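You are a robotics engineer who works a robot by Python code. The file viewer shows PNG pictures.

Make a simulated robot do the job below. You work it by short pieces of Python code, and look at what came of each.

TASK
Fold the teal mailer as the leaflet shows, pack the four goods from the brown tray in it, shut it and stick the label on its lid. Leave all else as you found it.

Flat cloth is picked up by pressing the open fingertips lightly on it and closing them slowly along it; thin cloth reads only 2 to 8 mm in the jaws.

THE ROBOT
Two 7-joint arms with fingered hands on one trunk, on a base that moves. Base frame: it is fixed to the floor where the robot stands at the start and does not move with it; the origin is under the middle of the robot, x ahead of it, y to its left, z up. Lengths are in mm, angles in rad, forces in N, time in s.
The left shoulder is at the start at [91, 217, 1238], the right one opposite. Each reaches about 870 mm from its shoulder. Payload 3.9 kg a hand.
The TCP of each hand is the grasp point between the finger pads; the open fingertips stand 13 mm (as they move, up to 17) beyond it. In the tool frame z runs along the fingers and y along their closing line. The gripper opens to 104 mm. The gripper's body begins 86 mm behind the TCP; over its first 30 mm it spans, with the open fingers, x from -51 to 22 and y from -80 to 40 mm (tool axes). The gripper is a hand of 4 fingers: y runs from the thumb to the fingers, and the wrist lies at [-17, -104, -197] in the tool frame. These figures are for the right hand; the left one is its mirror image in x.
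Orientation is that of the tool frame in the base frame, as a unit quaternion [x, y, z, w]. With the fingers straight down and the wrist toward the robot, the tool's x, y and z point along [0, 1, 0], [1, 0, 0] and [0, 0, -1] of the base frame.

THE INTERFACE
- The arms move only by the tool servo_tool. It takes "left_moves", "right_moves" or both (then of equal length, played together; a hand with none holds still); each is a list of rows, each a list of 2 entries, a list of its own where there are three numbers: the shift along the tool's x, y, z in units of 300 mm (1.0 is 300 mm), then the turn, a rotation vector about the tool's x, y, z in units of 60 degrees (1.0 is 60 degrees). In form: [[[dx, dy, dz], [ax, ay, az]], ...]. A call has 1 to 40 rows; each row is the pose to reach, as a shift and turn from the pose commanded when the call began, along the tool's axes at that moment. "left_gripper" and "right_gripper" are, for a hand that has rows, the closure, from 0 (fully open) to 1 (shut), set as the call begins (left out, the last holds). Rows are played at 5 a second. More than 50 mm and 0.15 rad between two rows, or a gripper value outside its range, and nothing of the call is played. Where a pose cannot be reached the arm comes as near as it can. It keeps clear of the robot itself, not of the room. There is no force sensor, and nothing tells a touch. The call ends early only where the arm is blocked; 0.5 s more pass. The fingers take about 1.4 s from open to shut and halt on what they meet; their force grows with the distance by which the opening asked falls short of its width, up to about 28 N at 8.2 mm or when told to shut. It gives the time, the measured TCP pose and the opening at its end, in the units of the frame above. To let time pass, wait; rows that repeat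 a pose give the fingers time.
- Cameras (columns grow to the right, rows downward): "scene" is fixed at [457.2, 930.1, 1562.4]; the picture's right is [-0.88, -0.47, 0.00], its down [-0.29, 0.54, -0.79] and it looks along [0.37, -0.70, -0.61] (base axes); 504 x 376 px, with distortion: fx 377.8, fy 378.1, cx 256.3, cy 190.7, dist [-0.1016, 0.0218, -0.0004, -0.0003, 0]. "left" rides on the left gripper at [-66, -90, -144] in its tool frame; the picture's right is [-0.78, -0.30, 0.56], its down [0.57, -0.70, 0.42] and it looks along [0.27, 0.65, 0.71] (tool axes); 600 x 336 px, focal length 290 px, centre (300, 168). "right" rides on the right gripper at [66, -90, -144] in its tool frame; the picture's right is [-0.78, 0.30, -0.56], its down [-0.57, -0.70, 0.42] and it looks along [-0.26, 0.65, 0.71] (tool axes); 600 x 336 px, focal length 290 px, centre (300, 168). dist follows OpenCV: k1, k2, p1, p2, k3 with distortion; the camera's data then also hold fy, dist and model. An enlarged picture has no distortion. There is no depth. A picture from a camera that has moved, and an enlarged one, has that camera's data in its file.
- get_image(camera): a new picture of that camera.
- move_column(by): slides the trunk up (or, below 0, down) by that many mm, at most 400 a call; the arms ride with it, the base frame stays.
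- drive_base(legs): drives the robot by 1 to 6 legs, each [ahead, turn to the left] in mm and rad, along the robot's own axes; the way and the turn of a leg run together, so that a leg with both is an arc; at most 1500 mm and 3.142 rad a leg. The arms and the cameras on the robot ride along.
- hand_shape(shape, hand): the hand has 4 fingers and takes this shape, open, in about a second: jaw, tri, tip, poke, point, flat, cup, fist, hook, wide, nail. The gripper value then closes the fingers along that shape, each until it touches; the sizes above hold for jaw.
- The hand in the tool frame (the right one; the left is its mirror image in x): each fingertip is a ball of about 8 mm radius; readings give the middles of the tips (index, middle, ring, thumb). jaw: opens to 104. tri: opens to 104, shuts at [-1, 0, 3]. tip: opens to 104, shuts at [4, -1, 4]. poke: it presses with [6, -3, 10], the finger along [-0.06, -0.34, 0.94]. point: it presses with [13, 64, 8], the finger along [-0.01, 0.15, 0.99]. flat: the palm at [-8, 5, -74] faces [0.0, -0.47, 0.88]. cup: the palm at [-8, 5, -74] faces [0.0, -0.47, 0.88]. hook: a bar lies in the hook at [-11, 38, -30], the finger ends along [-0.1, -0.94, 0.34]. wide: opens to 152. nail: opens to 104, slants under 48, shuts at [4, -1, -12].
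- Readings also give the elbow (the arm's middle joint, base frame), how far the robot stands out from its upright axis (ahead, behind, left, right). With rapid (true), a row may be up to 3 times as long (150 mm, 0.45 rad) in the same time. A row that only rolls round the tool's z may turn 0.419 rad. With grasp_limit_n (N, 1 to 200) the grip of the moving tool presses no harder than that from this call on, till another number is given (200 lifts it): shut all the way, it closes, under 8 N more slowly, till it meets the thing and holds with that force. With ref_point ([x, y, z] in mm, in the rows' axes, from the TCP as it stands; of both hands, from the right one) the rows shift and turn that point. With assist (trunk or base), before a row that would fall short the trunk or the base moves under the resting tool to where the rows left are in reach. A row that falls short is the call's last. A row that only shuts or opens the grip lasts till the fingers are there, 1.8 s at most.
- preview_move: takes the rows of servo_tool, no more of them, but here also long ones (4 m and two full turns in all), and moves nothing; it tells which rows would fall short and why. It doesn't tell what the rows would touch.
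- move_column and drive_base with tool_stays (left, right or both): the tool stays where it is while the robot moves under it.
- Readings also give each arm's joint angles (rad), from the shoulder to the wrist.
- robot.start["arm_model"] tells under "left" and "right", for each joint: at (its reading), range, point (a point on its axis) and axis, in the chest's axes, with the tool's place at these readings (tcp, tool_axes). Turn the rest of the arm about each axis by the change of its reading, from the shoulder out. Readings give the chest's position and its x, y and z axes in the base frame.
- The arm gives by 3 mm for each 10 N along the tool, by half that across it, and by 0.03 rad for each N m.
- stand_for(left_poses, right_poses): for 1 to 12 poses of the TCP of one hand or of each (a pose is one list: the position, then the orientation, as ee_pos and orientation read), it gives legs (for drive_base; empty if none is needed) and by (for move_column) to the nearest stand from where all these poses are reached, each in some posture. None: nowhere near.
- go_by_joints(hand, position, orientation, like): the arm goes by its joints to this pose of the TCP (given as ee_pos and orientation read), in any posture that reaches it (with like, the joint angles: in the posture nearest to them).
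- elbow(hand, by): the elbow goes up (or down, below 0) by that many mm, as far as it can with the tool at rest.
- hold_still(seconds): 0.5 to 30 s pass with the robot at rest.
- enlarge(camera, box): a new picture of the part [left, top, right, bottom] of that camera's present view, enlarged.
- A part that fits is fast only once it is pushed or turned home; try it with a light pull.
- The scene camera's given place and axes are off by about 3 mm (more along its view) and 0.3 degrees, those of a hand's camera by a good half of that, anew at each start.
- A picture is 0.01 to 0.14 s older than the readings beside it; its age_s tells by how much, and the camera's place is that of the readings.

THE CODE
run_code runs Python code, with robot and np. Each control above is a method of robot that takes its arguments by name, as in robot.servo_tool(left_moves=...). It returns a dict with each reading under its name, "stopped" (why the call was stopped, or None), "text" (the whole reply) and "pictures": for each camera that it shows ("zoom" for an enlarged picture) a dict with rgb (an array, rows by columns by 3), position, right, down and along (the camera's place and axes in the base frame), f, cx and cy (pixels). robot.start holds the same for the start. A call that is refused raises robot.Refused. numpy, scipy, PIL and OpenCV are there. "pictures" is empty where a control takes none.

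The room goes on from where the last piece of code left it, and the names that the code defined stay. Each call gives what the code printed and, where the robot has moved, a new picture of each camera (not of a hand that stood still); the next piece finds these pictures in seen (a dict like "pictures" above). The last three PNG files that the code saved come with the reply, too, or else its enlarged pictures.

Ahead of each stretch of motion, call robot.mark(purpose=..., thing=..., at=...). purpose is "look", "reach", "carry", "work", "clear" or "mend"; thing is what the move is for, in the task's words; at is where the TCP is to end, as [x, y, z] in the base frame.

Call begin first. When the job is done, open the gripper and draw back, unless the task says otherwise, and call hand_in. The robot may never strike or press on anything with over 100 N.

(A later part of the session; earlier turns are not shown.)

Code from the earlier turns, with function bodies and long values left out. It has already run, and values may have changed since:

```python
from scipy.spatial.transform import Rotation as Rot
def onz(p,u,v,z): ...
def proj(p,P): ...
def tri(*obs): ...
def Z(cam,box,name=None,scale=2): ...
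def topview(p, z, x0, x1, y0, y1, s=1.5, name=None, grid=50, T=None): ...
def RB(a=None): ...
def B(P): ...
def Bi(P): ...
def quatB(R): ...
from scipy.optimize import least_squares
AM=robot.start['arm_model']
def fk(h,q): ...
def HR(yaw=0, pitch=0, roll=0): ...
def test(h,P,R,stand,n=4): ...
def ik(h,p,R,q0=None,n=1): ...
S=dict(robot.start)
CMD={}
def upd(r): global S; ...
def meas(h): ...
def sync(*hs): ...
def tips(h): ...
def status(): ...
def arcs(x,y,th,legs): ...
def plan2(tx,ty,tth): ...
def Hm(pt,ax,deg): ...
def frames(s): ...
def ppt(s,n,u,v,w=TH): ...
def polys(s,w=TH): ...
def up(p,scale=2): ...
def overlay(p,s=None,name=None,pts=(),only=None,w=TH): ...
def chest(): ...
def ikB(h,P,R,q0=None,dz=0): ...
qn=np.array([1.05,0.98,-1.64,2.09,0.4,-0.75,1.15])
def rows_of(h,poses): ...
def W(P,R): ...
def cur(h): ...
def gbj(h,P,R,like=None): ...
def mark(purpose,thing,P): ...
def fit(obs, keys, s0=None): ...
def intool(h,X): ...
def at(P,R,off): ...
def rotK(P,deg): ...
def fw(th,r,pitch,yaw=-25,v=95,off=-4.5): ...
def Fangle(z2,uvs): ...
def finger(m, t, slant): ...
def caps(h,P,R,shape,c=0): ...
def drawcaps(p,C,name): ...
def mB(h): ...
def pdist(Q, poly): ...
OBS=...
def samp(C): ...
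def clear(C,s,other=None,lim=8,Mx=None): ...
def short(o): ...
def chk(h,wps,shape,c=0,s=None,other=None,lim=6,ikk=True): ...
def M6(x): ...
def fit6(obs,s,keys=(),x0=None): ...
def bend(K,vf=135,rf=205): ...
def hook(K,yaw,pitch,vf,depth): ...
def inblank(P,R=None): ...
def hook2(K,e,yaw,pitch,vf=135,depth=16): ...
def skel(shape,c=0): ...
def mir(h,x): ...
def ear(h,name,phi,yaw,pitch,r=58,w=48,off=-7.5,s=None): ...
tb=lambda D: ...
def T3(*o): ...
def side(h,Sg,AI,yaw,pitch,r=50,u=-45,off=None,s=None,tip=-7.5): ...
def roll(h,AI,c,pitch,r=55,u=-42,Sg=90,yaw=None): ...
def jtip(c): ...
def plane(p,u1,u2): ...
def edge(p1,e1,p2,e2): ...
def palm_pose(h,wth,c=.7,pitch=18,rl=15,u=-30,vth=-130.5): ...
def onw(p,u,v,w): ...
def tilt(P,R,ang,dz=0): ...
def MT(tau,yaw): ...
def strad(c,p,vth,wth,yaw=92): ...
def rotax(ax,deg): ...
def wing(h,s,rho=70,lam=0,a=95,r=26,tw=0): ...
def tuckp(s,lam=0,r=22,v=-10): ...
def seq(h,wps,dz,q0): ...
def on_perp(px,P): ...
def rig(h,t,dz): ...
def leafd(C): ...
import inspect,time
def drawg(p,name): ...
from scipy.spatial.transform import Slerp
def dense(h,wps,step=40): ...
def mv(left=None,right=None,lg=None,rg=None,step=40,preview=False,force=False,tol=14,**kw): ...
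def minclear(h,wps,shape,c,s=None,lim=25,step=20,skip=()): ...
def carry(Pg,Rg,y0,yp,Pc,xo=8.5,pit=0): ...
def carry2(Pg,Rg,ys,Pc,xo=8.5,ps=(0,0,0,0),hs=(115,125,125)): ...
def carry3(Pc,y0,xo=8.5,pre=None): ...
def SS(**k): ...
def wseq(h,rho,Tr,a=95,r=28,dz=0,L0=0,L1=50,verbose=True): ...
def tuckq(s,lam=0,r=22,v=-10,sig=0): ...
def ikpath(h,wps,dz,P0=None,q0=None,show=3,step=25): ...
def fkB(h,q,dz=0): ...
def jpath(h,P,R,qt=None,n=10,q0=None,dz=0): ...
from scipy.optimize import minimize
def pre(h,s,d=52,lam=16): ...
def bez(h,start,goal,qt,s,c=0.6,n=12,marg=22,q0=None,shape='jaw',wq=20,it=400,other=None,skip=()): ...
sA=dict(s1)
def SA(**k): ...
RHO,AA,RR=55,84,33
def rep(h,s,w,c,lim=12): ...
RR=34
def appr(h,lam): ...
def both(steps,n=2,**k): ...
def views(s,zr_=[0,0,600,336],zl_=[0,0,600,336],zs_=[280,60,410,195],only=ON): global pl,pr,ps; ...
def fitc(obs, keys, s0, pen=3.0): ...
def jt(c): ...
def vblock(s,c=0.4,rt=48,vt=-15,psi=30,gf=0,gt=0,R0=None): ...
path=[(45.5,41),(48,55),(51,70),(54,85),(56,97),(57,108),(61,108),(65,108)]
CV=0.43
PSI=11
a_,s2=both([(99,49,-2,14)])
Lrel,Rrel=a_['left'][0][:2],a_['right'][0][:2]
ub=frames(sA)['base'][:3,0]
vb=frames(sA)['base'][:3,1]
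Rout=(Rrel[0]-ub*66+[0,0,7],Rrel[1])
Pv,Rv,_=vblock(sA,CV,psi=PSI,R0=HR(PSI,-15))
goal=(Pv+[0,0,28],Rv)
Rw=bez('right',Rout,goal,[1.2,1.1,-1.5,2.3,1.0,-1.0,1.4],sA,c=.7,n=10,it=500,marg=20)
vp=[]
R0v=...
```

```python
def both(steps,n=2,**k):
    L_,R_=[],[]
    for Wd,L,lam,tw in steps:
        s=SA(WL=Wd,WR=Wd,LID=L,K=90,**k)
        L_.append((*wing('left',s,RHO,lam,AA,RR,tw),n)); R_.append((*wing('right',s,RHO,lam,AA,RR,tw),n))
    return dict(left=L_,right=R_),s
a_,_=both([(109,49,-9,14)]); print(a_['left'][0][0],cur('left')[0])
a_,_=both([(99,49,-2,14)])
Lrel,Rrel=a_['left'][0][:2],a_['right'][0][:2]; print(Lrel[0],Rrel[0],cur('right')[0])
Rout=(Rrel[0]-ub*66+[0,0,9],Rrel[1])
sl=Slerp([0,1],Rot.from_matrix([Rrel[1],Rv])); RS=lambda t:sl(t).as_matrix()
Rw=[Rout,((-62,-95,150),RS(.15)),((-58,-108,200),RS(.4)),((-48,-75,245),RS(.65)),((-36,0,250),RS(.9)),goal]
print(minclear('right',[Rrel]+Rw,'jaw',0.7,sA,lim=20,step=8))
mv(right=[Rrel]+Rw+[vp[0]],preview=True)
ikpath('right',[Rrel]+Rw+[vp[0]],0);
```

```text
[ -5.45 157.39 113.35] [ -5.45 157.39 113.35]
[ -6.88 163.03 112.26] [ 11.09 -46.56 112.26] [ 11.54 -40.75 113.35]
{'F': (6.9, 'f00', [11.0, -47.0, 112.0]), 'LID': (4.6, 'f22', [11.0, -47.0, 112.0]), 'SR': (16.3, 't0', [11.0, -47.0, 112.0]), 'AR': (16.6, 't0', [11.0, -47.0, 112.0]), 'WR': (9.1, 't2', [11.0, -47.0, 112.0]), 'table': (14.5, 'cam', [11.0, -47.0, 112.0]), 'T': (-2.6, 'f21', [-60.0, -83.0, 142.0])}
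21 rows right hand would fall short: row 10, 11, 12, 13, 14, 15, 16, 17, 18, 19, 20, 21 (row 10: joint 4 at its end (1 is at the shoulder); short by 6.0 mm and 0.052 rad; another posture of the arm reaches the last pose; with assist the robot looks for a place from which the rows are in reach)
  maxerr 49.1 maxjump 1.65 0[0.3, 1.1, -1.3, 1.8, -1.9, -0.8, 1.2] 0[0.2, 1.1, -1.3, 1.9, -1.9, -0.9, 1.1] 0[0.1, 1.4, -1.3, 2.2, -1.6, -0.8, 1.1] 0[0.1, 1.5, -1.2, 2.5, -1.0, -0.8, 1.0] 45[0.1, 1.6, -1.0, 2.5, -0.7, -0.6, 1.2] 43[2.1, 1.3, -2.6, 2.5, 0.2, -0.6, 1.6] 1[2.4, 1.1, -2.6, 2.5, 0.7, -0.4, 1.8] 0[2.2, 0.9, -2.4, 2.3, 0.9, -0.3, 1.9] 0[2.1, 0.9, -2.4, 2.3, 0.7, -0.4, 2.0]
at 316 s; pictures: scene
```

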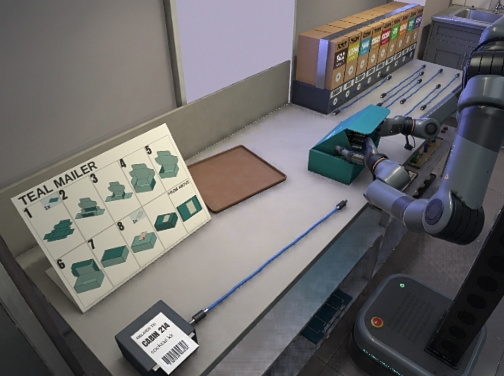

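```python
def shoulder(h):
    c,C=chest(); return Bi(C@fk(h,np.array(S[h+'_joint angles']))[2][1]+c)
def cpath(h,start,goal,vias,s,c,marg=18,other=None,it=700,dmin=335,shape='jaw',m=4,skip=()):
    sh=shoulder(h); wo=np.array([17 if h=='left' else -17,-104,-197.])
    sl=Slerp([0,1],Rot.from_matrix([start[1],goal[1]]))
    x0=np.concatenate([np.r_[v[0],v[1]*100] for v in vias])
    def nodes(x): return [(np.array(start[0],float),0)]+[(x[4*i:4*i+3],float(np.clip(x[4*i+3]/100,0,1))) for i in range(len(vias))]+[(np.array(goal[0],float),1)]
    def cost(x):
        N=nodes(x); J=0
        for (a,ta),(b,tb) in zip(N[:-1],N[1:]):
            L=np.linalg.norm(b-a); J+=np.hypot(L,300*(tb-ta))
            for t in (np.arange(m)+1)/m:
                P=a+(b-a)*t; R=sl(ta+(tb-ta)*t).as_matrix()
                cl=clear(caps(h,P,R,shape,c),s,other,marg); cl=[d for k,d in cl.items() if k[1] not in skip]
                if cl: J+=(marg-min(cl))**2
                J+=.3*max(0,dmin-np.linalg.norm(P+R@wo-sh))**2
        return J
    o=minimize(cost,x0,method='Nelder-Mead',options=dict(maxfev=it,initial_simplex=np.vstack([x0,x0+np.eye(len(x0))*15]),adaptive=True))
    N=nodes(o.x); print(round(o.fun),[(p.round().tolist(),round(t,2)) for p,t in N]); return [(p,sl(t).as_matrix()) for p,t in N[1:]]
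t0=time.time()
Rw=cpath('right',Rout,goal,[((-58,-115,130),.05),((-5,-135,190),.35),((5,-80,245),.7)],sA,.7,it=450,m=3)
print(time.time()-t0,minclear('right',[Rrel,Rout]+Rw,'jaw',0.7,sA,lim=20,step=8))
mv(right=[Rrel,Rout]+Rw+[vp[0]],preview=True)
ikpath('right',[Rrel,Rout]+Rw+[vp[0]],0);
```

```text
590 [([-55.0, -52.0, 121.0], 0), ([-78.0, -99.0, 111.0], 0.0), ([54.0, -153.0, 104.0], 0.47), ([20.0, -23.0, 210.0], 1.0), ([-30.0, 52.0, 220.0], 1)]
65.51644659042358 {'F': (6.9, 'f00', [11.0, -47.0, 112.0]), 'LID': (3.9, 't2', [26.0, -47.0, 191.0]), 'SR': (16.2, 'f02', [-64.0, -105.0, 111.0]), 'AR': (16.6, 't0', [11.0, -47.0, 112.0]), 'WR': (4.0, 't2', [26.0, -47.0, 191.0]), 'table': (14.5, 'cam', [11.0, -47.0, 112.0]), 'IR': (19.4, 'f02', [-72.0, -86.0, 114.0]), 'FR': (19.8, 'f02', [-75.0, -93.0, 113.0]), 'T': (6.5, 't2', [24.0, -41.0, 196.0])}
26 rows every row is in reach
  maxerr 0 maxjump 0.27 0[0.3, 1.1, -1.3, 1.8, -1.9, -0.8, 1.2] 0[0.2, 1.1, -1.3, 1.9, -1.9, -0.9, 1.1] 0[0.2, 1.3, -1.4, 1.9, -2.0, -1.0, 1.2] 0[0.2, 1.3, -1.3, 2.0, -1.6, -0.8, 1.3] 0[0.3, 1.4, -1.2, 2.1, -1.1, -0.6, 1.3] 0[0.5, 1.4, -1.4, 2.2, -0.4, -0.6, 1.1] 0[0.8, 1.4, -1.4, 2.3, 0.3, -0.8, 1.0] 0[1.0, 1.3, -1.3, 2.3, 0.9, -0.9, 1.0] 0[1.1, 1.2, -1.3, 2.3, 1.1, -1.0, 1.1] 0[1.1, 1.1, -1.3, 2.4, 1.0, -1.1, 1.3] 0[1.1, 1.0, -1.3, 2.3, 0.9, -1.1, 1.3]
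at 316 s; pictures: scene
```

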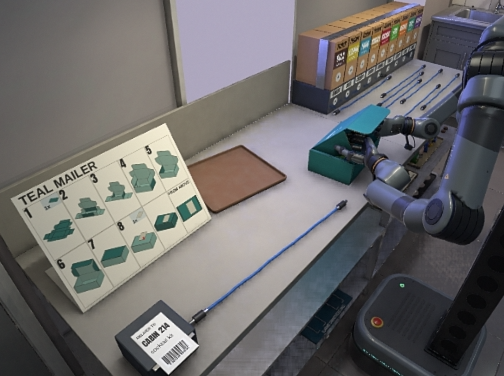

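```python
Rw=[((-68,-102,120),RS(.03)),((30,-142,128),RS(.43)),((36,-105,192),RS(.76)),((10,-28,226),RS(.96)),goal]
print(minclear('right',[Rrel,Rout]+Rw,'jaw',0.7,sA,lim=22,step=6))
mv(right=[Rrel,Rout]+Rw+[vp[0]],left=[Lrel],preview=True)
ikpath('right',[Rrel,Rout]+Rw+[vp[0]],0);
```

```text
{'F': (6.9, 'f00', [11.0, -47.0, 112.0]), 'LID': (4.6, 'f22', [11.0, -47.0, 112.0]), 'FR': (20.6, 't0', [11.0, -47.0, 112.0]), 'SR': (16.3, 't0', [11.0, -47.0, 112.0]), 'AR': (16.6, 't0', [11.0, -47.0, 112.0]), 'IR': (20.4, 't0', [11.0, -47.0, 112.0]), 'WR': (9.1, 't2', [11.0, -47.0, 112.0]), 'table': (14.5, 'cam', [11.0, -47.0, 112.0]), 'T': (15.4, 'f12', [-30.0, 52.0, 220.0])}
26 rows every row is in reach
  maxerr 0 maxjump 0.24 0[0.3, 1.1, -1.3, 1.8, -1.9, -0.8, 1.2] 0[0.2, 1.1, -1.3, 1.9, -1.9, -0.9, 1.1] 0[0.2, 1.3, -1.4, 2.0, -1.9, -0.9, 1.2] 0[0.2, 1.4, -1.3, 2.1, -1.5, -0.8, 1.3] 0[0.3, 1.4, -1.2, 2.2, -1.0, -0.6, 1.2] 0[0.5, 1.5, -1.3, 2.3, -0.3, -0.7, 1.0] 0[0.8, 1.5, -1.3, 2.4, 0.4, -0.8, 0.9] 0[1.0, 1.4, -1.3, 2.4, 0.9, -0.9, 0.9] 0[1.1, 1.2, -1.2, 2.4, 1.1, -1.0, 1.1] 0[1.1, 1.1, -1.3, 2.4, 1.0, -1.1, 1.3] 0[1.0, 1.0, -1.3, 2.3, 0.9, -1.1, 1.3]
at 316 s; pictures: scene
```

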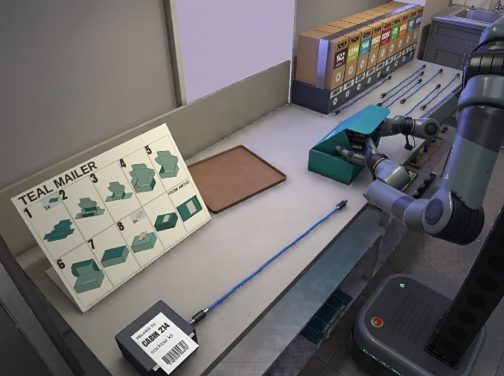

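```python
mv(left=[(*Lrel,2)],right=[(*Rrel,2)])
mark('clear','teal mailer: side wing',Rout[0])
mv(right=[(*Rrel,3),(*Rout,3)],rg=0.72); status(); views(sA)
```

```text
t 320.4 stopped None base [261.1, -110.6, -0.226] chest [-448.07   56.84  476.  ]
left wide w 1.0 tcp [ -7.18 162.3  113.8 ] meas-cmd [-0.3  -0.73  1.54] [ 0.53 -0.4   0.02] q [-0.23  0.81 -0.77  1.86 -2.13 -0.58  1.09] elb [-416.  473.  267.]
   tips [[-4.9, 159.3, 107.3], [-4.2, 161.6, 125.4], [-7.3, 159.8, 143.6], [-7.5, 173.5, 114.0]]
right jaw w 29.0 tcp [-54.4  -50.12 123.3 ] meas-cmd [0.27 2.08 2.04] [-0.11 -0.08 -0.23] q [ 0.19  1.14 -1.33  1.94 -1.9  -0.87  1.08] elb [-333. -419.  335.]
   tips [[-49.7, -27.7, 115.4], [-50.3, -28.6, 136.2], [-54.3, -30.3, 155.0], [-52.0, -74.3, 122.5]]
at 320 s; pictures: scene, right, left, b.png, a.png, c.png
```

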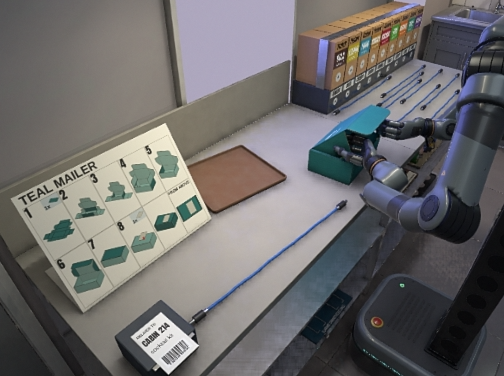

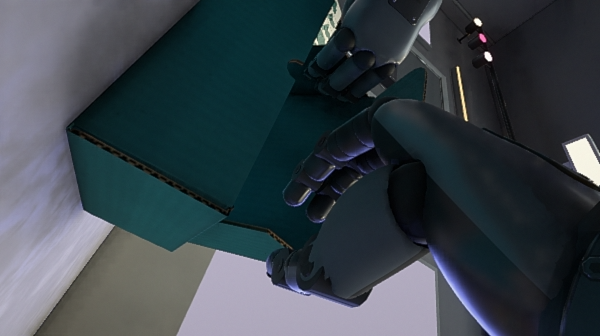

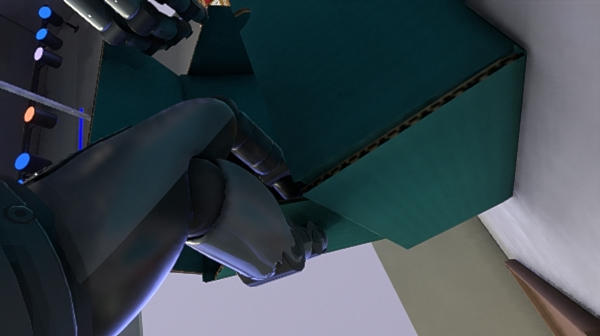

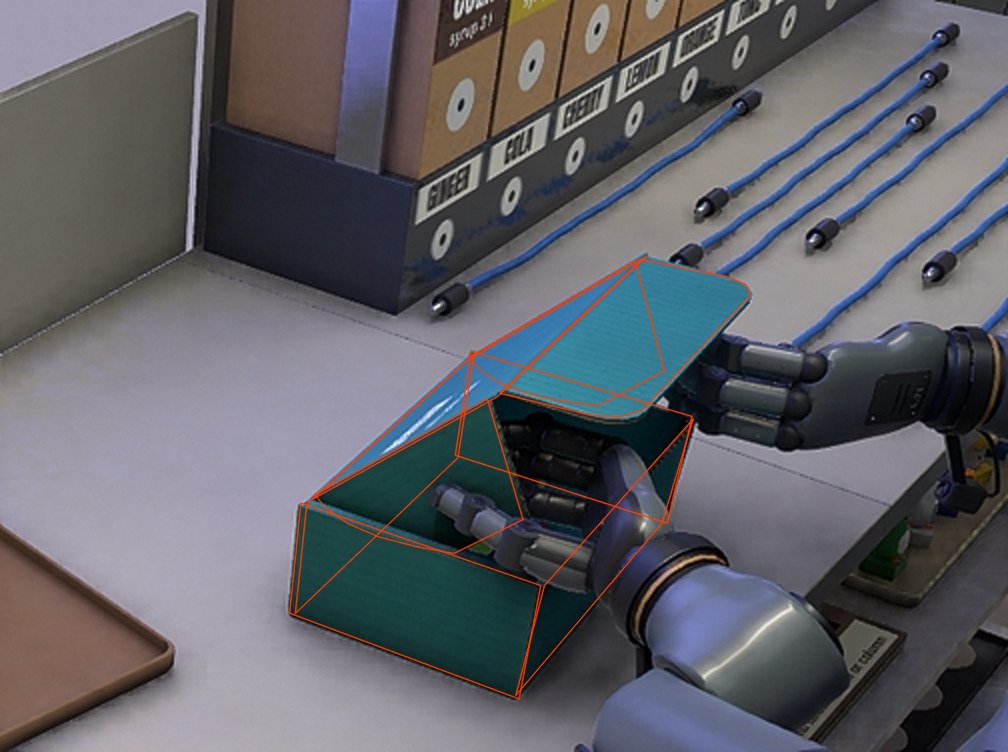

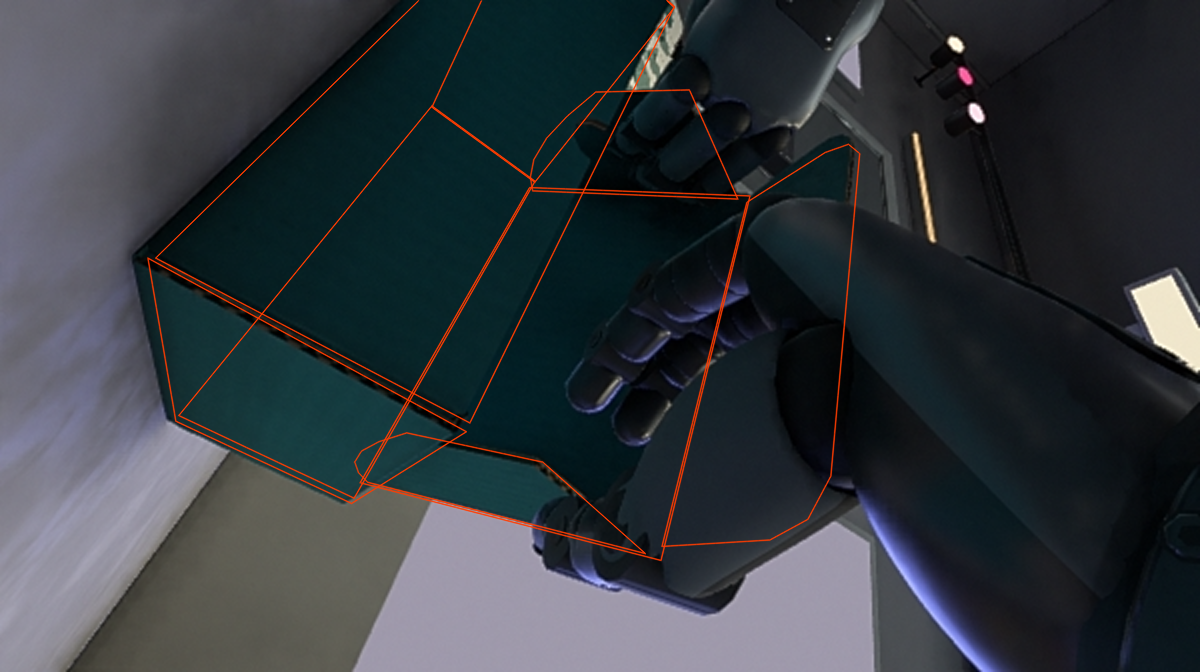

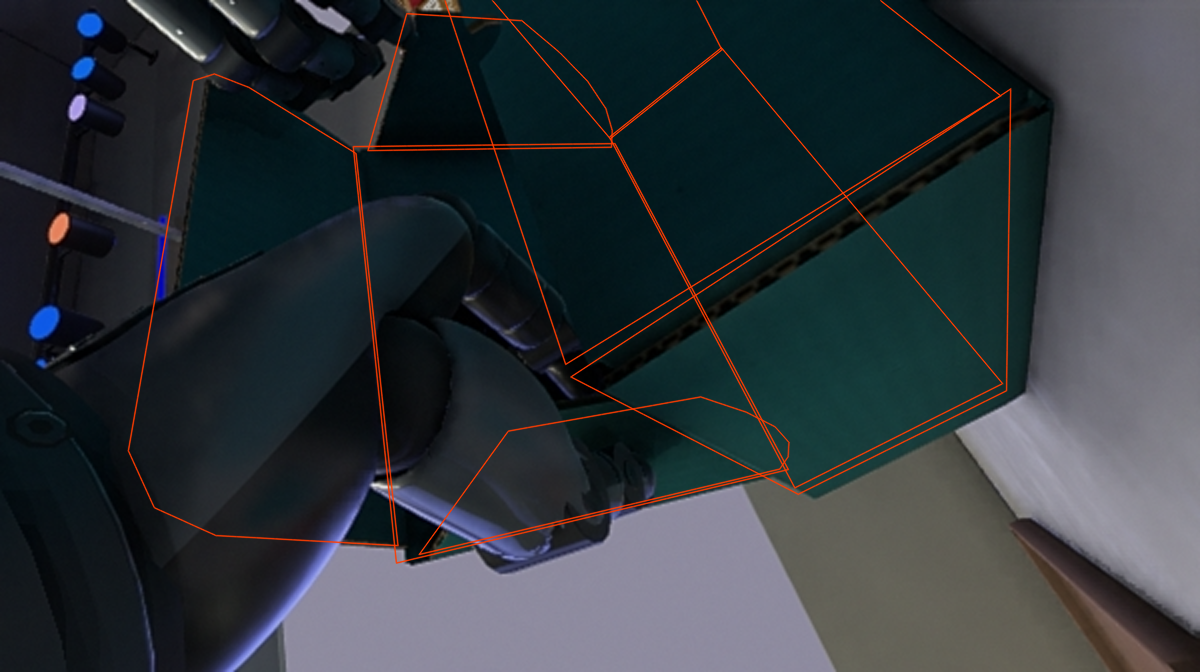

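```python
Rw=[((-66,-116,120),RS(.03)),((30,-150,128),RS(.43)),((40,-110,196),RS(.76)),((12,-28,230),RS(.96)),goal]
mc=minclear('right',Rw,'jaw',CV,sA,lim=22,step=6); print(mc)
assert min(v[0] for v in mc.values())>6
mark('reach','teal mailer: lid',vp[0][0])
mv(right=Rw,rg=CV); status(); print(S['right_fingertips']); views(sA)
```

```text
{'F': (21.8, 'f01', [-56.0, -58.0, 121.0]), 'WR': (12.2, 'f02', [-62.0, -93.0, 120.0]), 'SR': (21.9, 'f02', [-64.0, -104.0, 120.0]), 'LID': (21.0, 'f12', [-30.0, 52.0, 220.0]), 'T': (21.2, 'f02', [-30.0, 52.0, 220.0])}
t 325.3 stopped None base [261.1, -110.6, -0.226] chest [-447.93   56.66  473.6 ]
left wide w 1.0 tcp [ -8.2  163.72 112.9 ] meas-cmd [-1.32  0.68  0.64] [ 0.5  -0.24  0.01] q [-0.23  0.82 -0.76  1.87 -2.13 -0.57  1.09] elb [-416.  473.  264.]
   tips [[-6.0, 160.7, 106.4], [-5.1, 163.0, 124.5], [-8.2, 161.2, 142.7], [-7.2, 174.9, 112.4]]
right jaw w 57.2 tcp [-30.91  54.02 221.5 ] meas-cmd [-1.07  1.56  1.24] [-0.13 -0.12  0.01] q [ 1.08  1.05 -1.25  2.38  1.02 -1.14  1.29] elb [-158. -362.  440.]
   tips [[-2.7, 78.9, 210.7], [4.6, 59.7, 206.1], [12.4, 38.7, 205.0], [-65.9, 39.3, 227.6]]
[[10.2, 37.5, 4.5], [-10.8, 37.4, 4.0], [-32.8, 36.2, -0.2], [0.2, -38.3, 3.4]]
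at 325 s; pictures: scene, right, b.png, a.png, c.png
```

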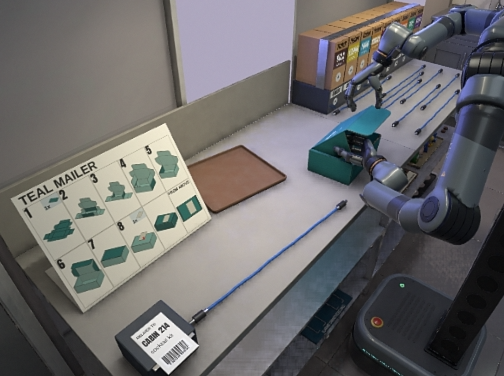

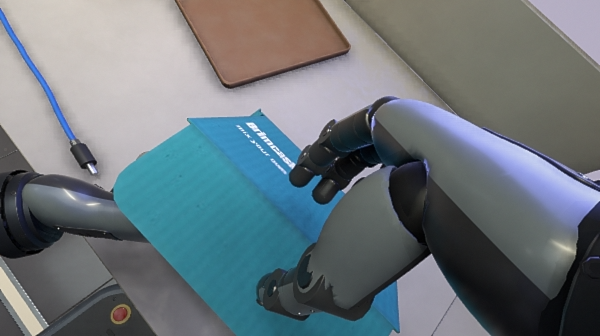

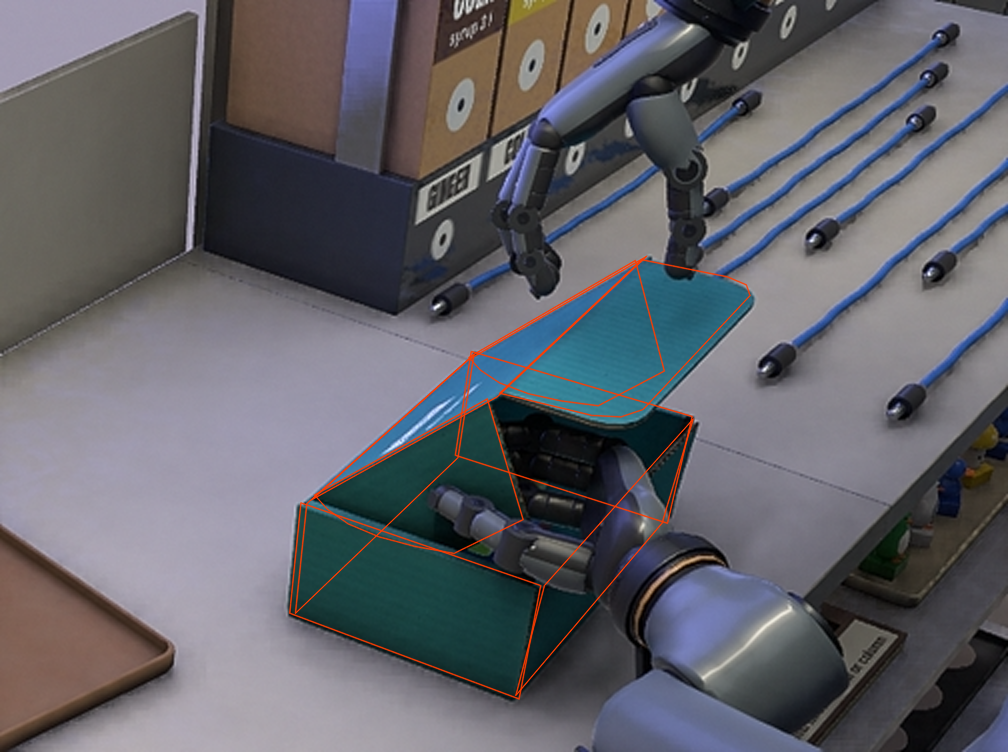

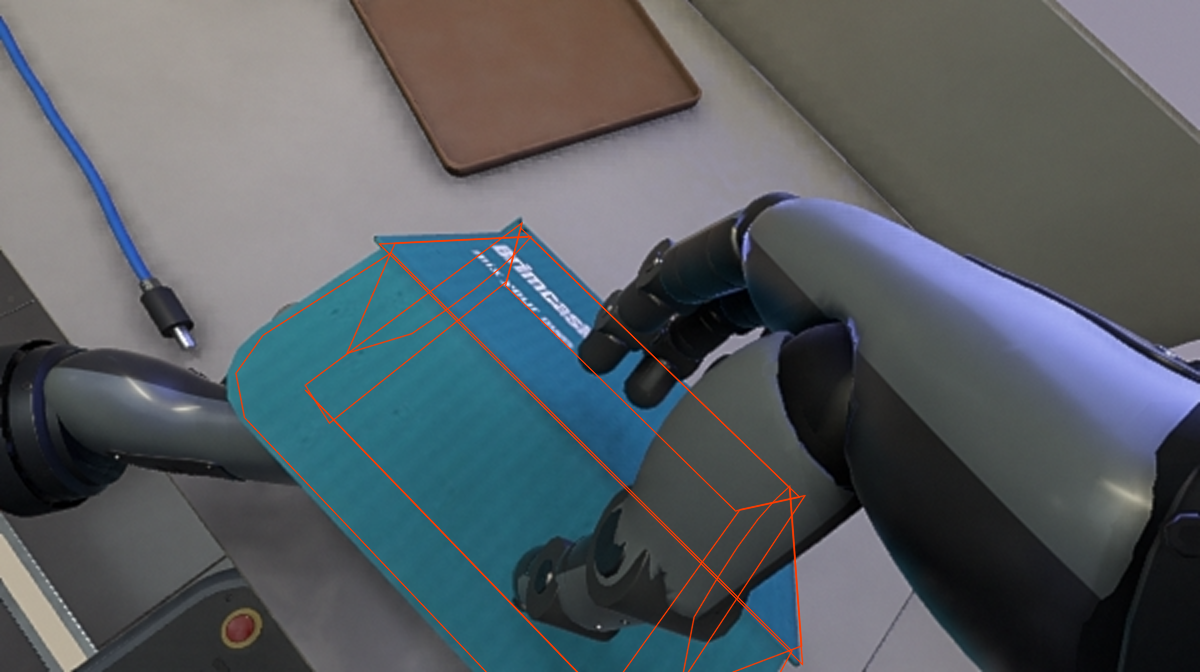

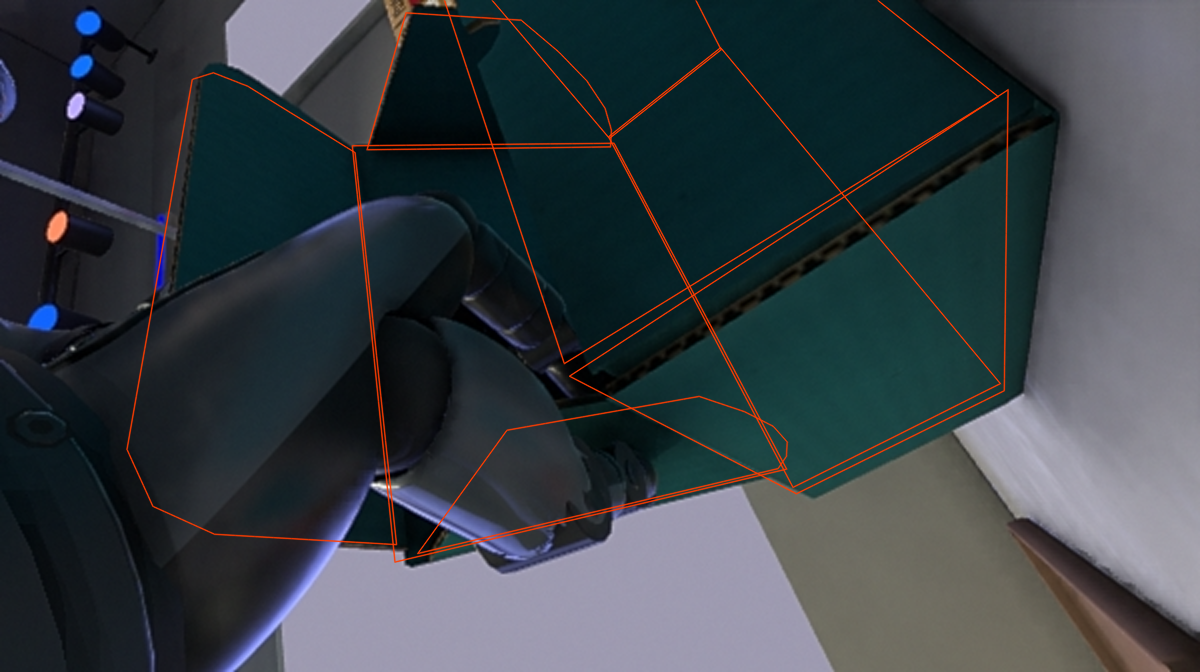

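```python
sA.update(T=44,LID=45.8,du=10.5)
Pv0,Rv0,qq=vblock(SA(LID=46.5,T=45),CV,psi=PSI,R0=Rv)
clR=caps('right',Pv0,Rv0,'jaw',CV)
Rb=HR(-90+5.6+4.9,8)
cB=0.35  # jaw-equivalent closure (68 mm)
def bpose(d): return ppt(sA,'base',78+d,18,59),Rb
for d in(16,19,22,25): print(d,short(clear(caps('left',*bpose(d),'jaw',cB),sA,clR,14)))
Lout=(Lrel[0]-ub*66+[0,0,9],Lrel[1])
slL=Slerp([0,1],Rot.from_matrix([Lrel[1],Rb])); LS=lambda t:slL(t).as_matrix()
Pb=bpose(22)[0]
Lw=[((-90,232,122),LS(.03)),((5,272,135),LS(.42)),((105,235,130),LS(.8)),(Pb+ub*22+vb*55+[0,0,25],LS(1)),(Pb+ub*10,Rb)]
print(minclear('left',[Lout],'jaw',.72,sA,lim=22,step=6))
sv=CMD['left']; CMD['left']=W(*Lout); print(minclear('left',Lw,'jaw',cB,sA,lim=22,step=6)); CMD['left']=sv
print(min([min([99]+[v for k,v in clear(caps('left',Bi(p),RB().T@Q,'jaw',cB),sA,clR,60).items() if k[1]=='HAND']) for p,Q in dense('left',[Lout]+Lw,20)]))
mv(left=[Lout]+Lw+[(Pb,Rb)],right=[(Pv0,Rv0)],preview=True)
ikpath('left',[Lout]+Lw,0);
```

```text
16 t1|K:0.2 t1|LID:0.2 f01|K:0.6 f01|LID:0.6 f02|K:2.4 t2|K:2.8 f02|LID:3.3 t2|LID:7.3 f00|LID:10.2 f00|K:11.4 t0|LID:11.9 t0|K:13.5
19 t1|K:3.2 t1|LID:3.2 f01|K:3.6 f01|LID:3.6 f02|K:5.4 t2|K:5.8 f02|LID:6.1 t2|LID:9.7 f00|LID:12.3 f00|K:12.8 t0|LID:13.9
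22 t1|K:6.1 t1|LID:6.1 f01|K:6.6 f01|LID:6.6 f02|K:8.4 t2|K:8.8 f02|LID:9.0 t2|LID:12.2
25 t1|K:9.1 t1|LID:9.1 f01|K:9.6 f01|LID:9.6 f02|K:11.4 t2|K:11.8 f02|LID:11.9
{'F': (8.0, 'f00', [-12.0, 163.0, 113.0]), 'LID': (7.2, 'f22', [-12.0, 163.0, 113.0]), 'FL': (21.5, 't0', [-12.0, 163.0, 113.0]), 'SL': (17.1, 't0', [-12.0, 163.0, 113.0]), 'AL': (17.5, 't0', [-12.0, 163.0, 113.0]), 'IL': (21.3, 't2', [-12.0, 163.0, 113.0]), 'WL': (8.1, 't2', [-12.0, 163.0, 113.0]), 'T': (19.9, 'f20', [-73.0, 157.0, 121.0])}
{'F': (21.6, 'f01', [-74.0, 163.0, 121.0]), 'T': (17.5, 'f21', [-82.0, 198.0, 122.0]), 'WL': (7.9, 'f02', [-83.0, 203.0, 122.0]), 'K': (16.1, 't1', [119.0, 86.0, 59.0]), 'LID': (16.1, 't1', [119.0, 86.0, 59.0])}
31.7
20 rows left hand would fall short: row 13, 14, 15, 16, 17, 18, 19, 20 (row 13: joint 3, 7 at its end (1 is at the shoulder); short by 10.0 mm and 0.052 rad; another posture of the arm reaches the last pose; with assist the robot looks for a place from which the rows are in reach)
  maxerr 77.7 maxjump 0.81 0[-0.3, 0.8, -0.8, 1.9, -2.1, -0.6, 1.1] 0[-0.4, 0.9, -0.8, 2.0, -2.2, -0.7, 1.1] 0[-0.5, 1.1, -0.7, 2.0, -2.1, -0.8, 1.2] 0[-0.4, 1.3, -0.6, 2.1, -1.8, -0.4, 1.4] 0[0.3, 1.6, -1.0, 2.1, -1.9, -0.1, 2.2] 14[1.9, 1.1, -2.6, 1.8, -1.9, -0.4, 3.0] 52[1.8, 0.9, -2.6, 1.7, -1.6, -0.4, 3.0] 78[1.6, 0.9, -2.3, 1.6, -1.6, -0.1, 3.0] 67[1.5, 0.8, -2.1, 1.5, -1.6, -0.1, 3.0]
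at 325 s; pictures: scene
```

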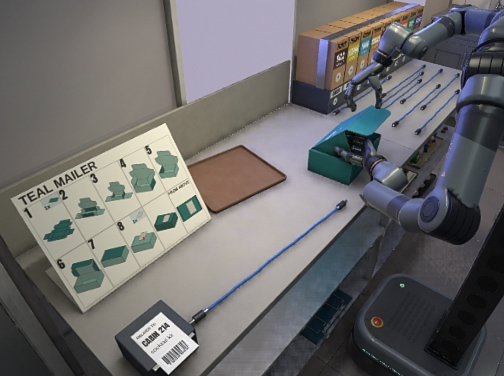

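```python
Lside=(np.array([-88,236,122.]),LS(.02))
Pb=bpose(18.5)[0]
Lpre=(Pb+ub*16+vb*15+[0,0,5],Rb)
qb=ikB('left',*Lpre,[1.3,1.0,-1.9,1.4,-.5,.7,1.5]); print(qb)
qs=ikB('left',*Lside,S['left_joint angles'])[1]
t0=time.time()
Lw=bez('left',Lside,Lpre,qb[1],sA,c=cB,n=14,marg=20,q0=qs,it=500,wq=10)
sv=CMD['left']; CMD['left']=W(*Lout); print(minclear('left',[Lside]+Lw,'jaw',cB,sA,lim=22,step=6)); CMD['left']=sv
print(min([min([99]+[v for k,v in clear(caps('left',Bi(p),RB().T@Q,'jaw',cB),sA,clR,60).items() if k[1]=='HAND']) for p,Q in dense('left',[Lout,Lside]+Lw,20)]))
mv(left=[Lout,Lside]+Lw+[(Pb,Rb)],right=[(Pv0,Rv0)],preview=True)
```

```text
(0.0, array([ 1.17,  0.85, -1.78,  1.3 , -0.39,  0.5 ,  1.51]), array([-116.,  424.,  420.]), array([112., 233., 244.]))
left cost 938 ik 0.0 q1 [ 1.17  0.85 -1.78  1.3  -0.39  0.5   1.51] [[-31, 125, 224], [-31, 47, 301], [-50, 1, 346], [-65, -21, 367], [-71, -29, 374], [-66, -27, 375], [-53, -20, 370], [-35, -10, 362], [-13, 0, 347], [11, 10, 325], [40, 21, 291], [71, 35, 241], [102, 59, 168], [120, 101, 64]]
{'F': (21.5, 'f01', [-74.0, 163.0, 121.0]), 'T': (-11.3, 'f10', [-60.0, 182.0, 171.0]), 'WL': (6.0, 'f02', [-81.0, 202.0, 122.0]), 'LID': (12.6, 't2', [-39.0, 141.0, 209.0]), 'K': (15.1, 'f02', [116.0, 93.0, 86.0])}
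-64.6
40 rows left hand would fall short: row 15, 16, 17, 18, 19, 20, 21, 22, 23, 24, 25, 26, 27, 28, 29, 30, 31, 32, 33, 34 (row 15: the arm would meet the other arm; short by 36.0 mm and 0.105 rad; another posture of the arm reaches the last pose; with assist the robot looks for a place from which the rows are in reach)
at 325 s; pictures: scene
```

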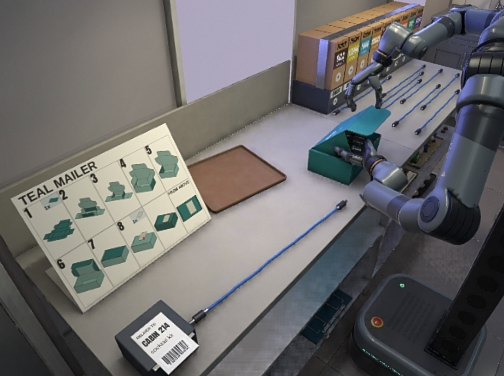

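```python
def bez(h,start,goal,qt,s,c=0.6,n=12,marg=20,q0=None,shape='jaw',wq=20,it=300,other=None,skip=(),qm0=None):
    q0=ikB(h,*start,S[h+'_joint angles'] if q0 is None else q0)[1]; e,q1,_,_=ikB(h,*goal,qt)
    lo,hi=np.array(AM[h]['range']).T; T=np.linspace(0,1,n+1)
    def path(qm): return [(1-t)**2*q0+2*t*(1-t)*qm+t*t*q1 for t in T]
    def cost(qm):
        Q=path(qm); X=[fkB(h,q) for q in Q]; J=0
        for q,(P,R) in zip(Q[1:-1],X[1:-1]):
            cl=[d for k,d in clear(caps(h,P,R,shape,c),s,other,marg).items() if k[1] not in skip]
            if cl: J+=(marg-min(cl))**2
            J+=1e4*np.sum(np.maximum(0,q-hi+.12)**2+np.maximum(0,lo+.12-q)**2)
        J+=sum(np.linalg.norm(X[i+1][0]-X[i][0]) for i in range(n))+wq*np.sum((qm-(q0+q1)/2)**2)
        return J
    x0=(q0+q1)/2 if qm0 is None else np.array(qm0,float)
    o=minimize(cost,x0,method='Nelder-Mead',options=dict(maxfev=it,initial_simplex=np.vstack([x0,x0+np.eye(7)*.15]),adaptive=True))
    X=[fkB(h,q) for q in path(o.x)][1:]; X[-1]=goal
    print(h,'cost',round(o.fun),'ik',e,'qm',o.x.round(2),[x[0].round().astype(int).tolist() for x in X]); return X
print(qs.round(2),[fkB('left',qs*(1-t)+qb[1]*t)[0].round().tolist() for t in np.linspace(0,1,7)])
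qm0=(qs+qb[1])/2+[0,.6,0,.4,0,0,0]
Lw=bez('left',Lside,Lpre,qb[1],sA,c=cB,n=10,marg=20,q0=qs,it=300,wq=10,qm0=qm0,other=clR)
sv=CMD['left']; CMD['left']=W(*Lout); print(minclear('left',[Lside]+Lw,'jaw',cB,sA,lim=22,step=6)); CMD['left']=sv
mv(left=[Lout,Lside]+Lw+[(Pb,Rb)],right=[(Pv0,Rv0)],preview=True)
```

```text
[-0.45  1.14 -0.74  2.03 -2.14 -0.77  1.23] [[-88.0, 236.0, 122.0], [-42.0, 215.0, 56.0], [-10.0, 183.0, 6.0], [15.0, 151.0, -22.0], [41.0, 128.0, -24.0], [75.0, 112.0, 4.0], [120.0, 101.0, 64.0]]
left cost 352 ik 0.0 qm [ 0.42  1.57 -0.81  2.02 -1.1  -0.04  1.25] [[-32, 245, 122], [15, 251, 122], [53, 251, 122], [82, 246, 121], [103, 234, 117], [117, 214, 110], [123, 187, 100], [124, 157, 89], [122, 126, 76], [120, 101, 64]]
{'F': (21.5, 'f01', [-74.0, 163.0, 121.0]), 'T': (17.6, 'f21', [-80.0, 197.0, 122.0]), 'WL': (6.0, 'f02', [-81.0, 202.0, 122.0]), 'LID': (16.9, 'f00', [70.0, 248.0, 121.0]), 'SL': (19.6, 't1', [123.0, 136.0, 81.0]), 'K': (18.7, 't1', [121.0, 111.0, 69.0]), 'KL': (21.2, 't1', [122.0, 131.0, 78.0])}
26 rows every row is in reach
at 325 s; pictures: scene
```

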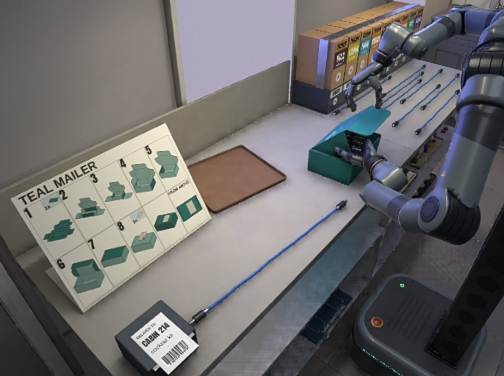

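```python
sync('right')
mark('work','teal mailer: lid',Pv0)
mv(right=[(Pv0+[0,0,7],Rv0,1),(Pv0,Rv0,1)]); print(mB('right')[0],Pv0)
mark('clear','teal mailer: side wing',Lside[0])
mv(left=[(*Lrel,3),(*Lout,3),Lside],lg=0.81); status(); views(SA(LID=46.5,T=45))
```

```text
[-32.05  52.65 189.3 ] [-32.65  52.18 188.5 ]
t 329.5 stopped None base [261.2, -110.6, -0.226] chest [-445.5    58.21  476.3 ]
left wide w 29.1 tcp [-88.15 238.01 119.5 ] meas-cmd [-0.15  2.01 -2.5 ] [ 0.15 -0.   -0.36] q [-0.44  1.14 -0.75  2.01 -2.14 -0.78  1.23] elb [-450.  531.  351.]
   tips [[-80.8, 216.2, 111.5], [-79.7, 217.5, 131.9], [-84.1, 218.1, 151.8], [-89.3, 262.5, 117.3]]
right jaw w 59.3 tcp [-31.82  53.01 189.4 ] meas-cmd [0.83 0.83 0.9 ] [0.29 0.04 0.13] q [ 0.98  1.05 -1.32  2.37  0.81 -1.06  1.31] elb [-170. -369.  418.]
   tips [[-3.0, 78.1, 180.8], [4.5, 59.0, 176.1], [12.3, 38.0, 174.7], [-66.5, 38.9, 193.2]]
at 329 s; pictures: scene, right, left, b.png, a.png, c.png
```

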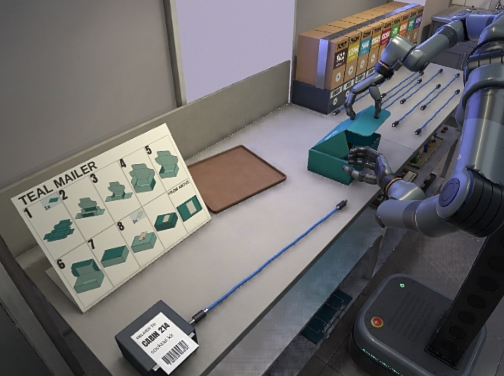

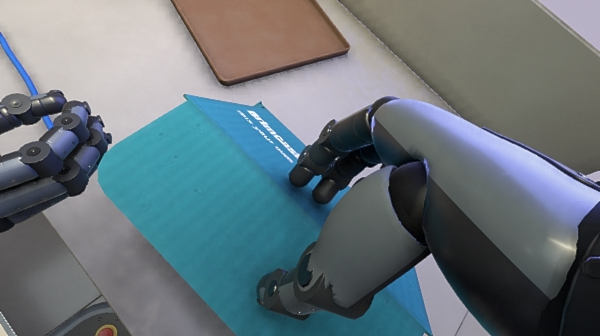

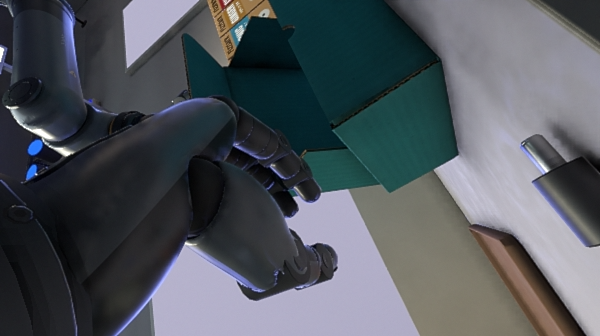

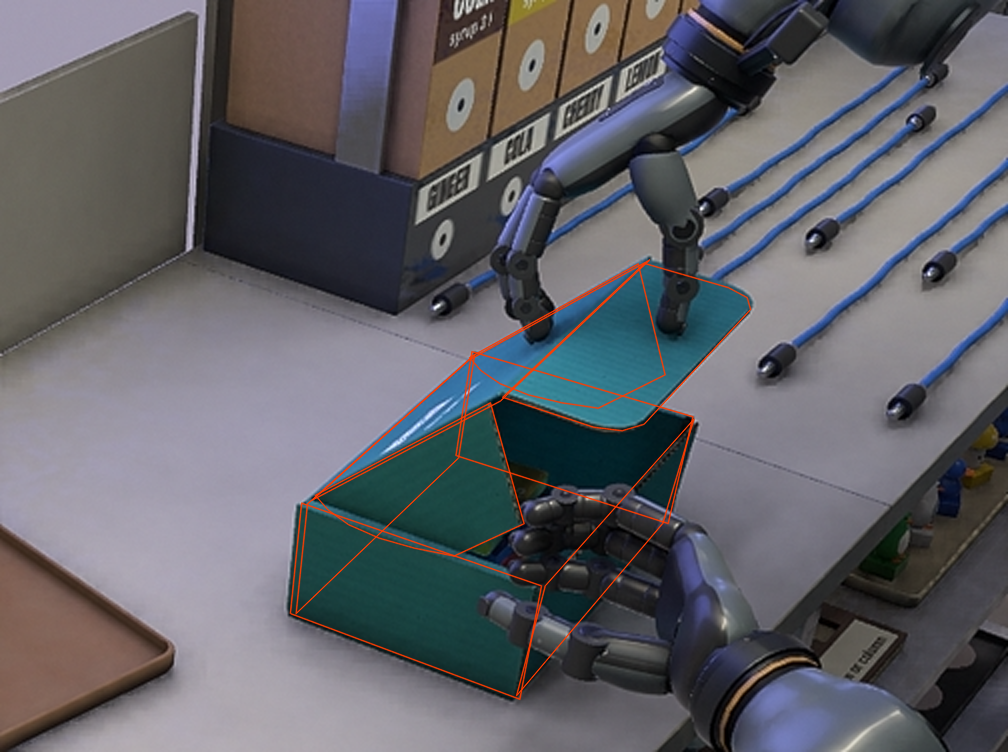

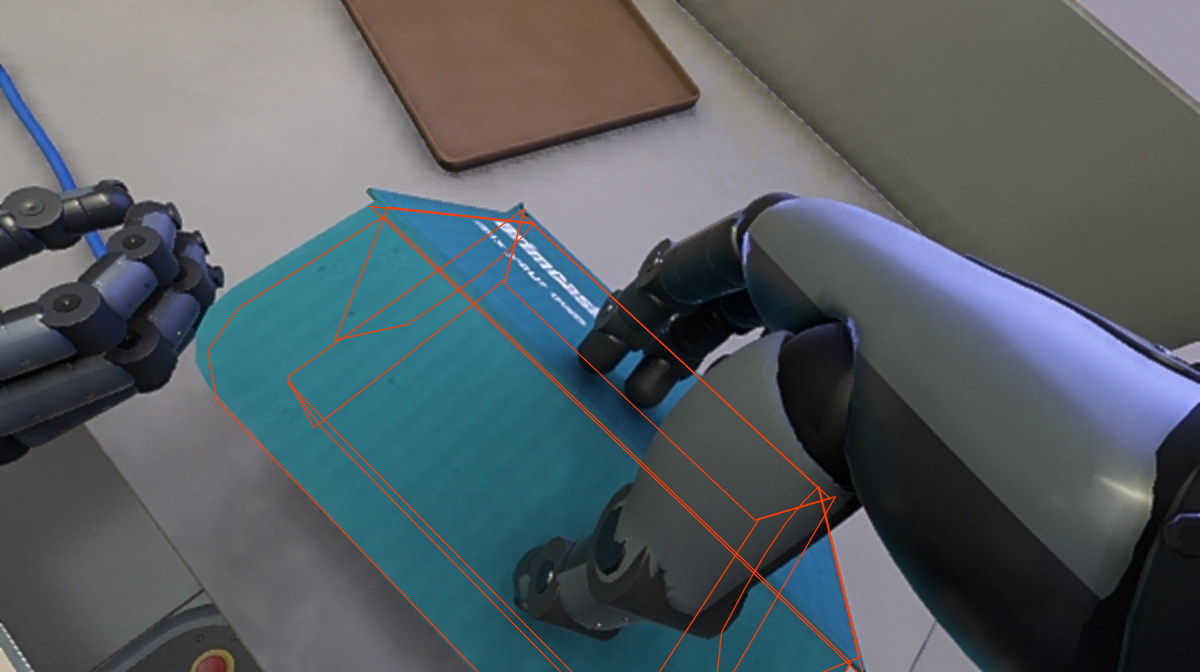

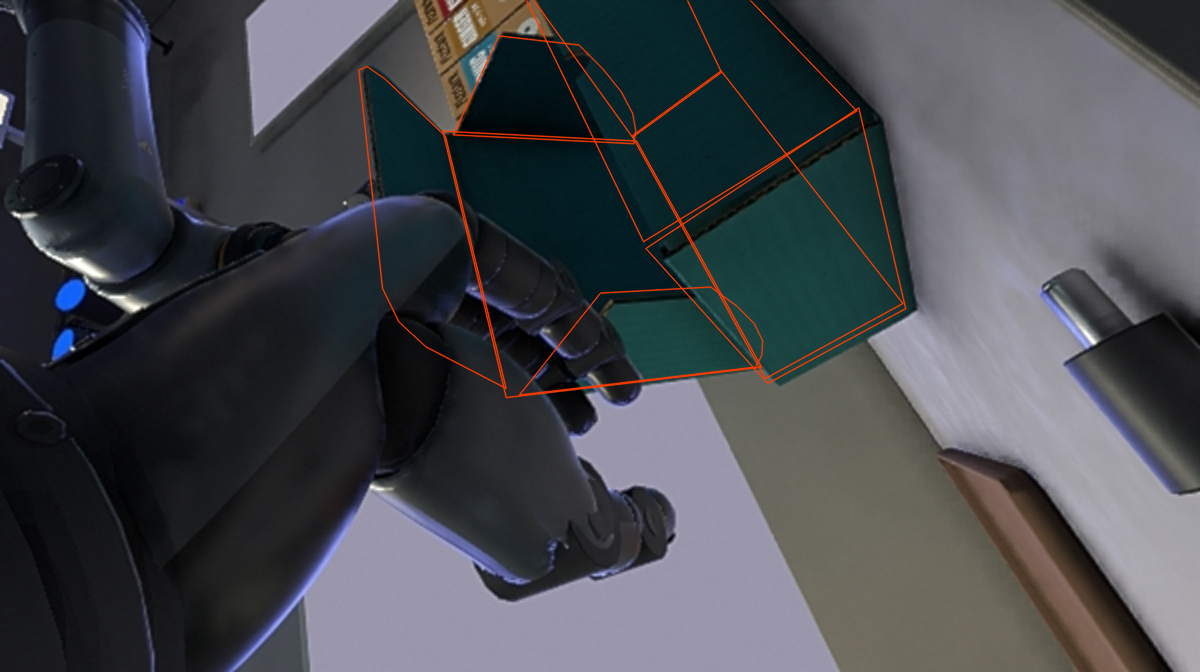

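```python
mc=minclear('left',Lw,'jaw',cB,sA,lim=45,step=6); print({k:v for k,v in mc.items() if k in('plugL','hoseL','table','tray')})
assert min(v[0] for v in mc.values())>10
mark('reach','teal mailer: back wall',Pb)
mv(left=Lw,lg=0.55); status(); views(SA(LID=46.5,T=45))
```

```text
{}
t 334.1 stopped None base [261.1, -110.6, -0.226] chest [-448.39   57.38  476.8 ]
left wide w 66.8 tcp [121.55 103.27  62.5 ] meas-cmd [ 1.78  1.79 -1.5 ] [ 0.38 -0.27  0.02] q [ 0.58  0.57 -0.66  1.15 -1.59  1.01  1.9 ] elb [-185.  396.  286.]
   tips [[118.8, 60.1, 64.6], [140.1, 63.7, 64.4], [160.9, 68.3, 67.8], [114.3, 145.2, 54.0]]
right jaw w 59.6 tcp [-32.17  52.73 189.6 ] meas-cmd [0.48 0.55 1.1 ] [ 0.34 -0.11  0.11] q [ 0.98  1.05 -1.32  2.37  0.81 -1.06  1.32] elb [-170. -369.  418.]
   tips [[-3.3, 77.8, 181.1], [4.2, 58.7, 176.4], [12.0, 37.8, 175.0], [-67.5, 37.6, 193.4]]
at 334 s; pictures: scene, left, b.png, a.png, c.png
```

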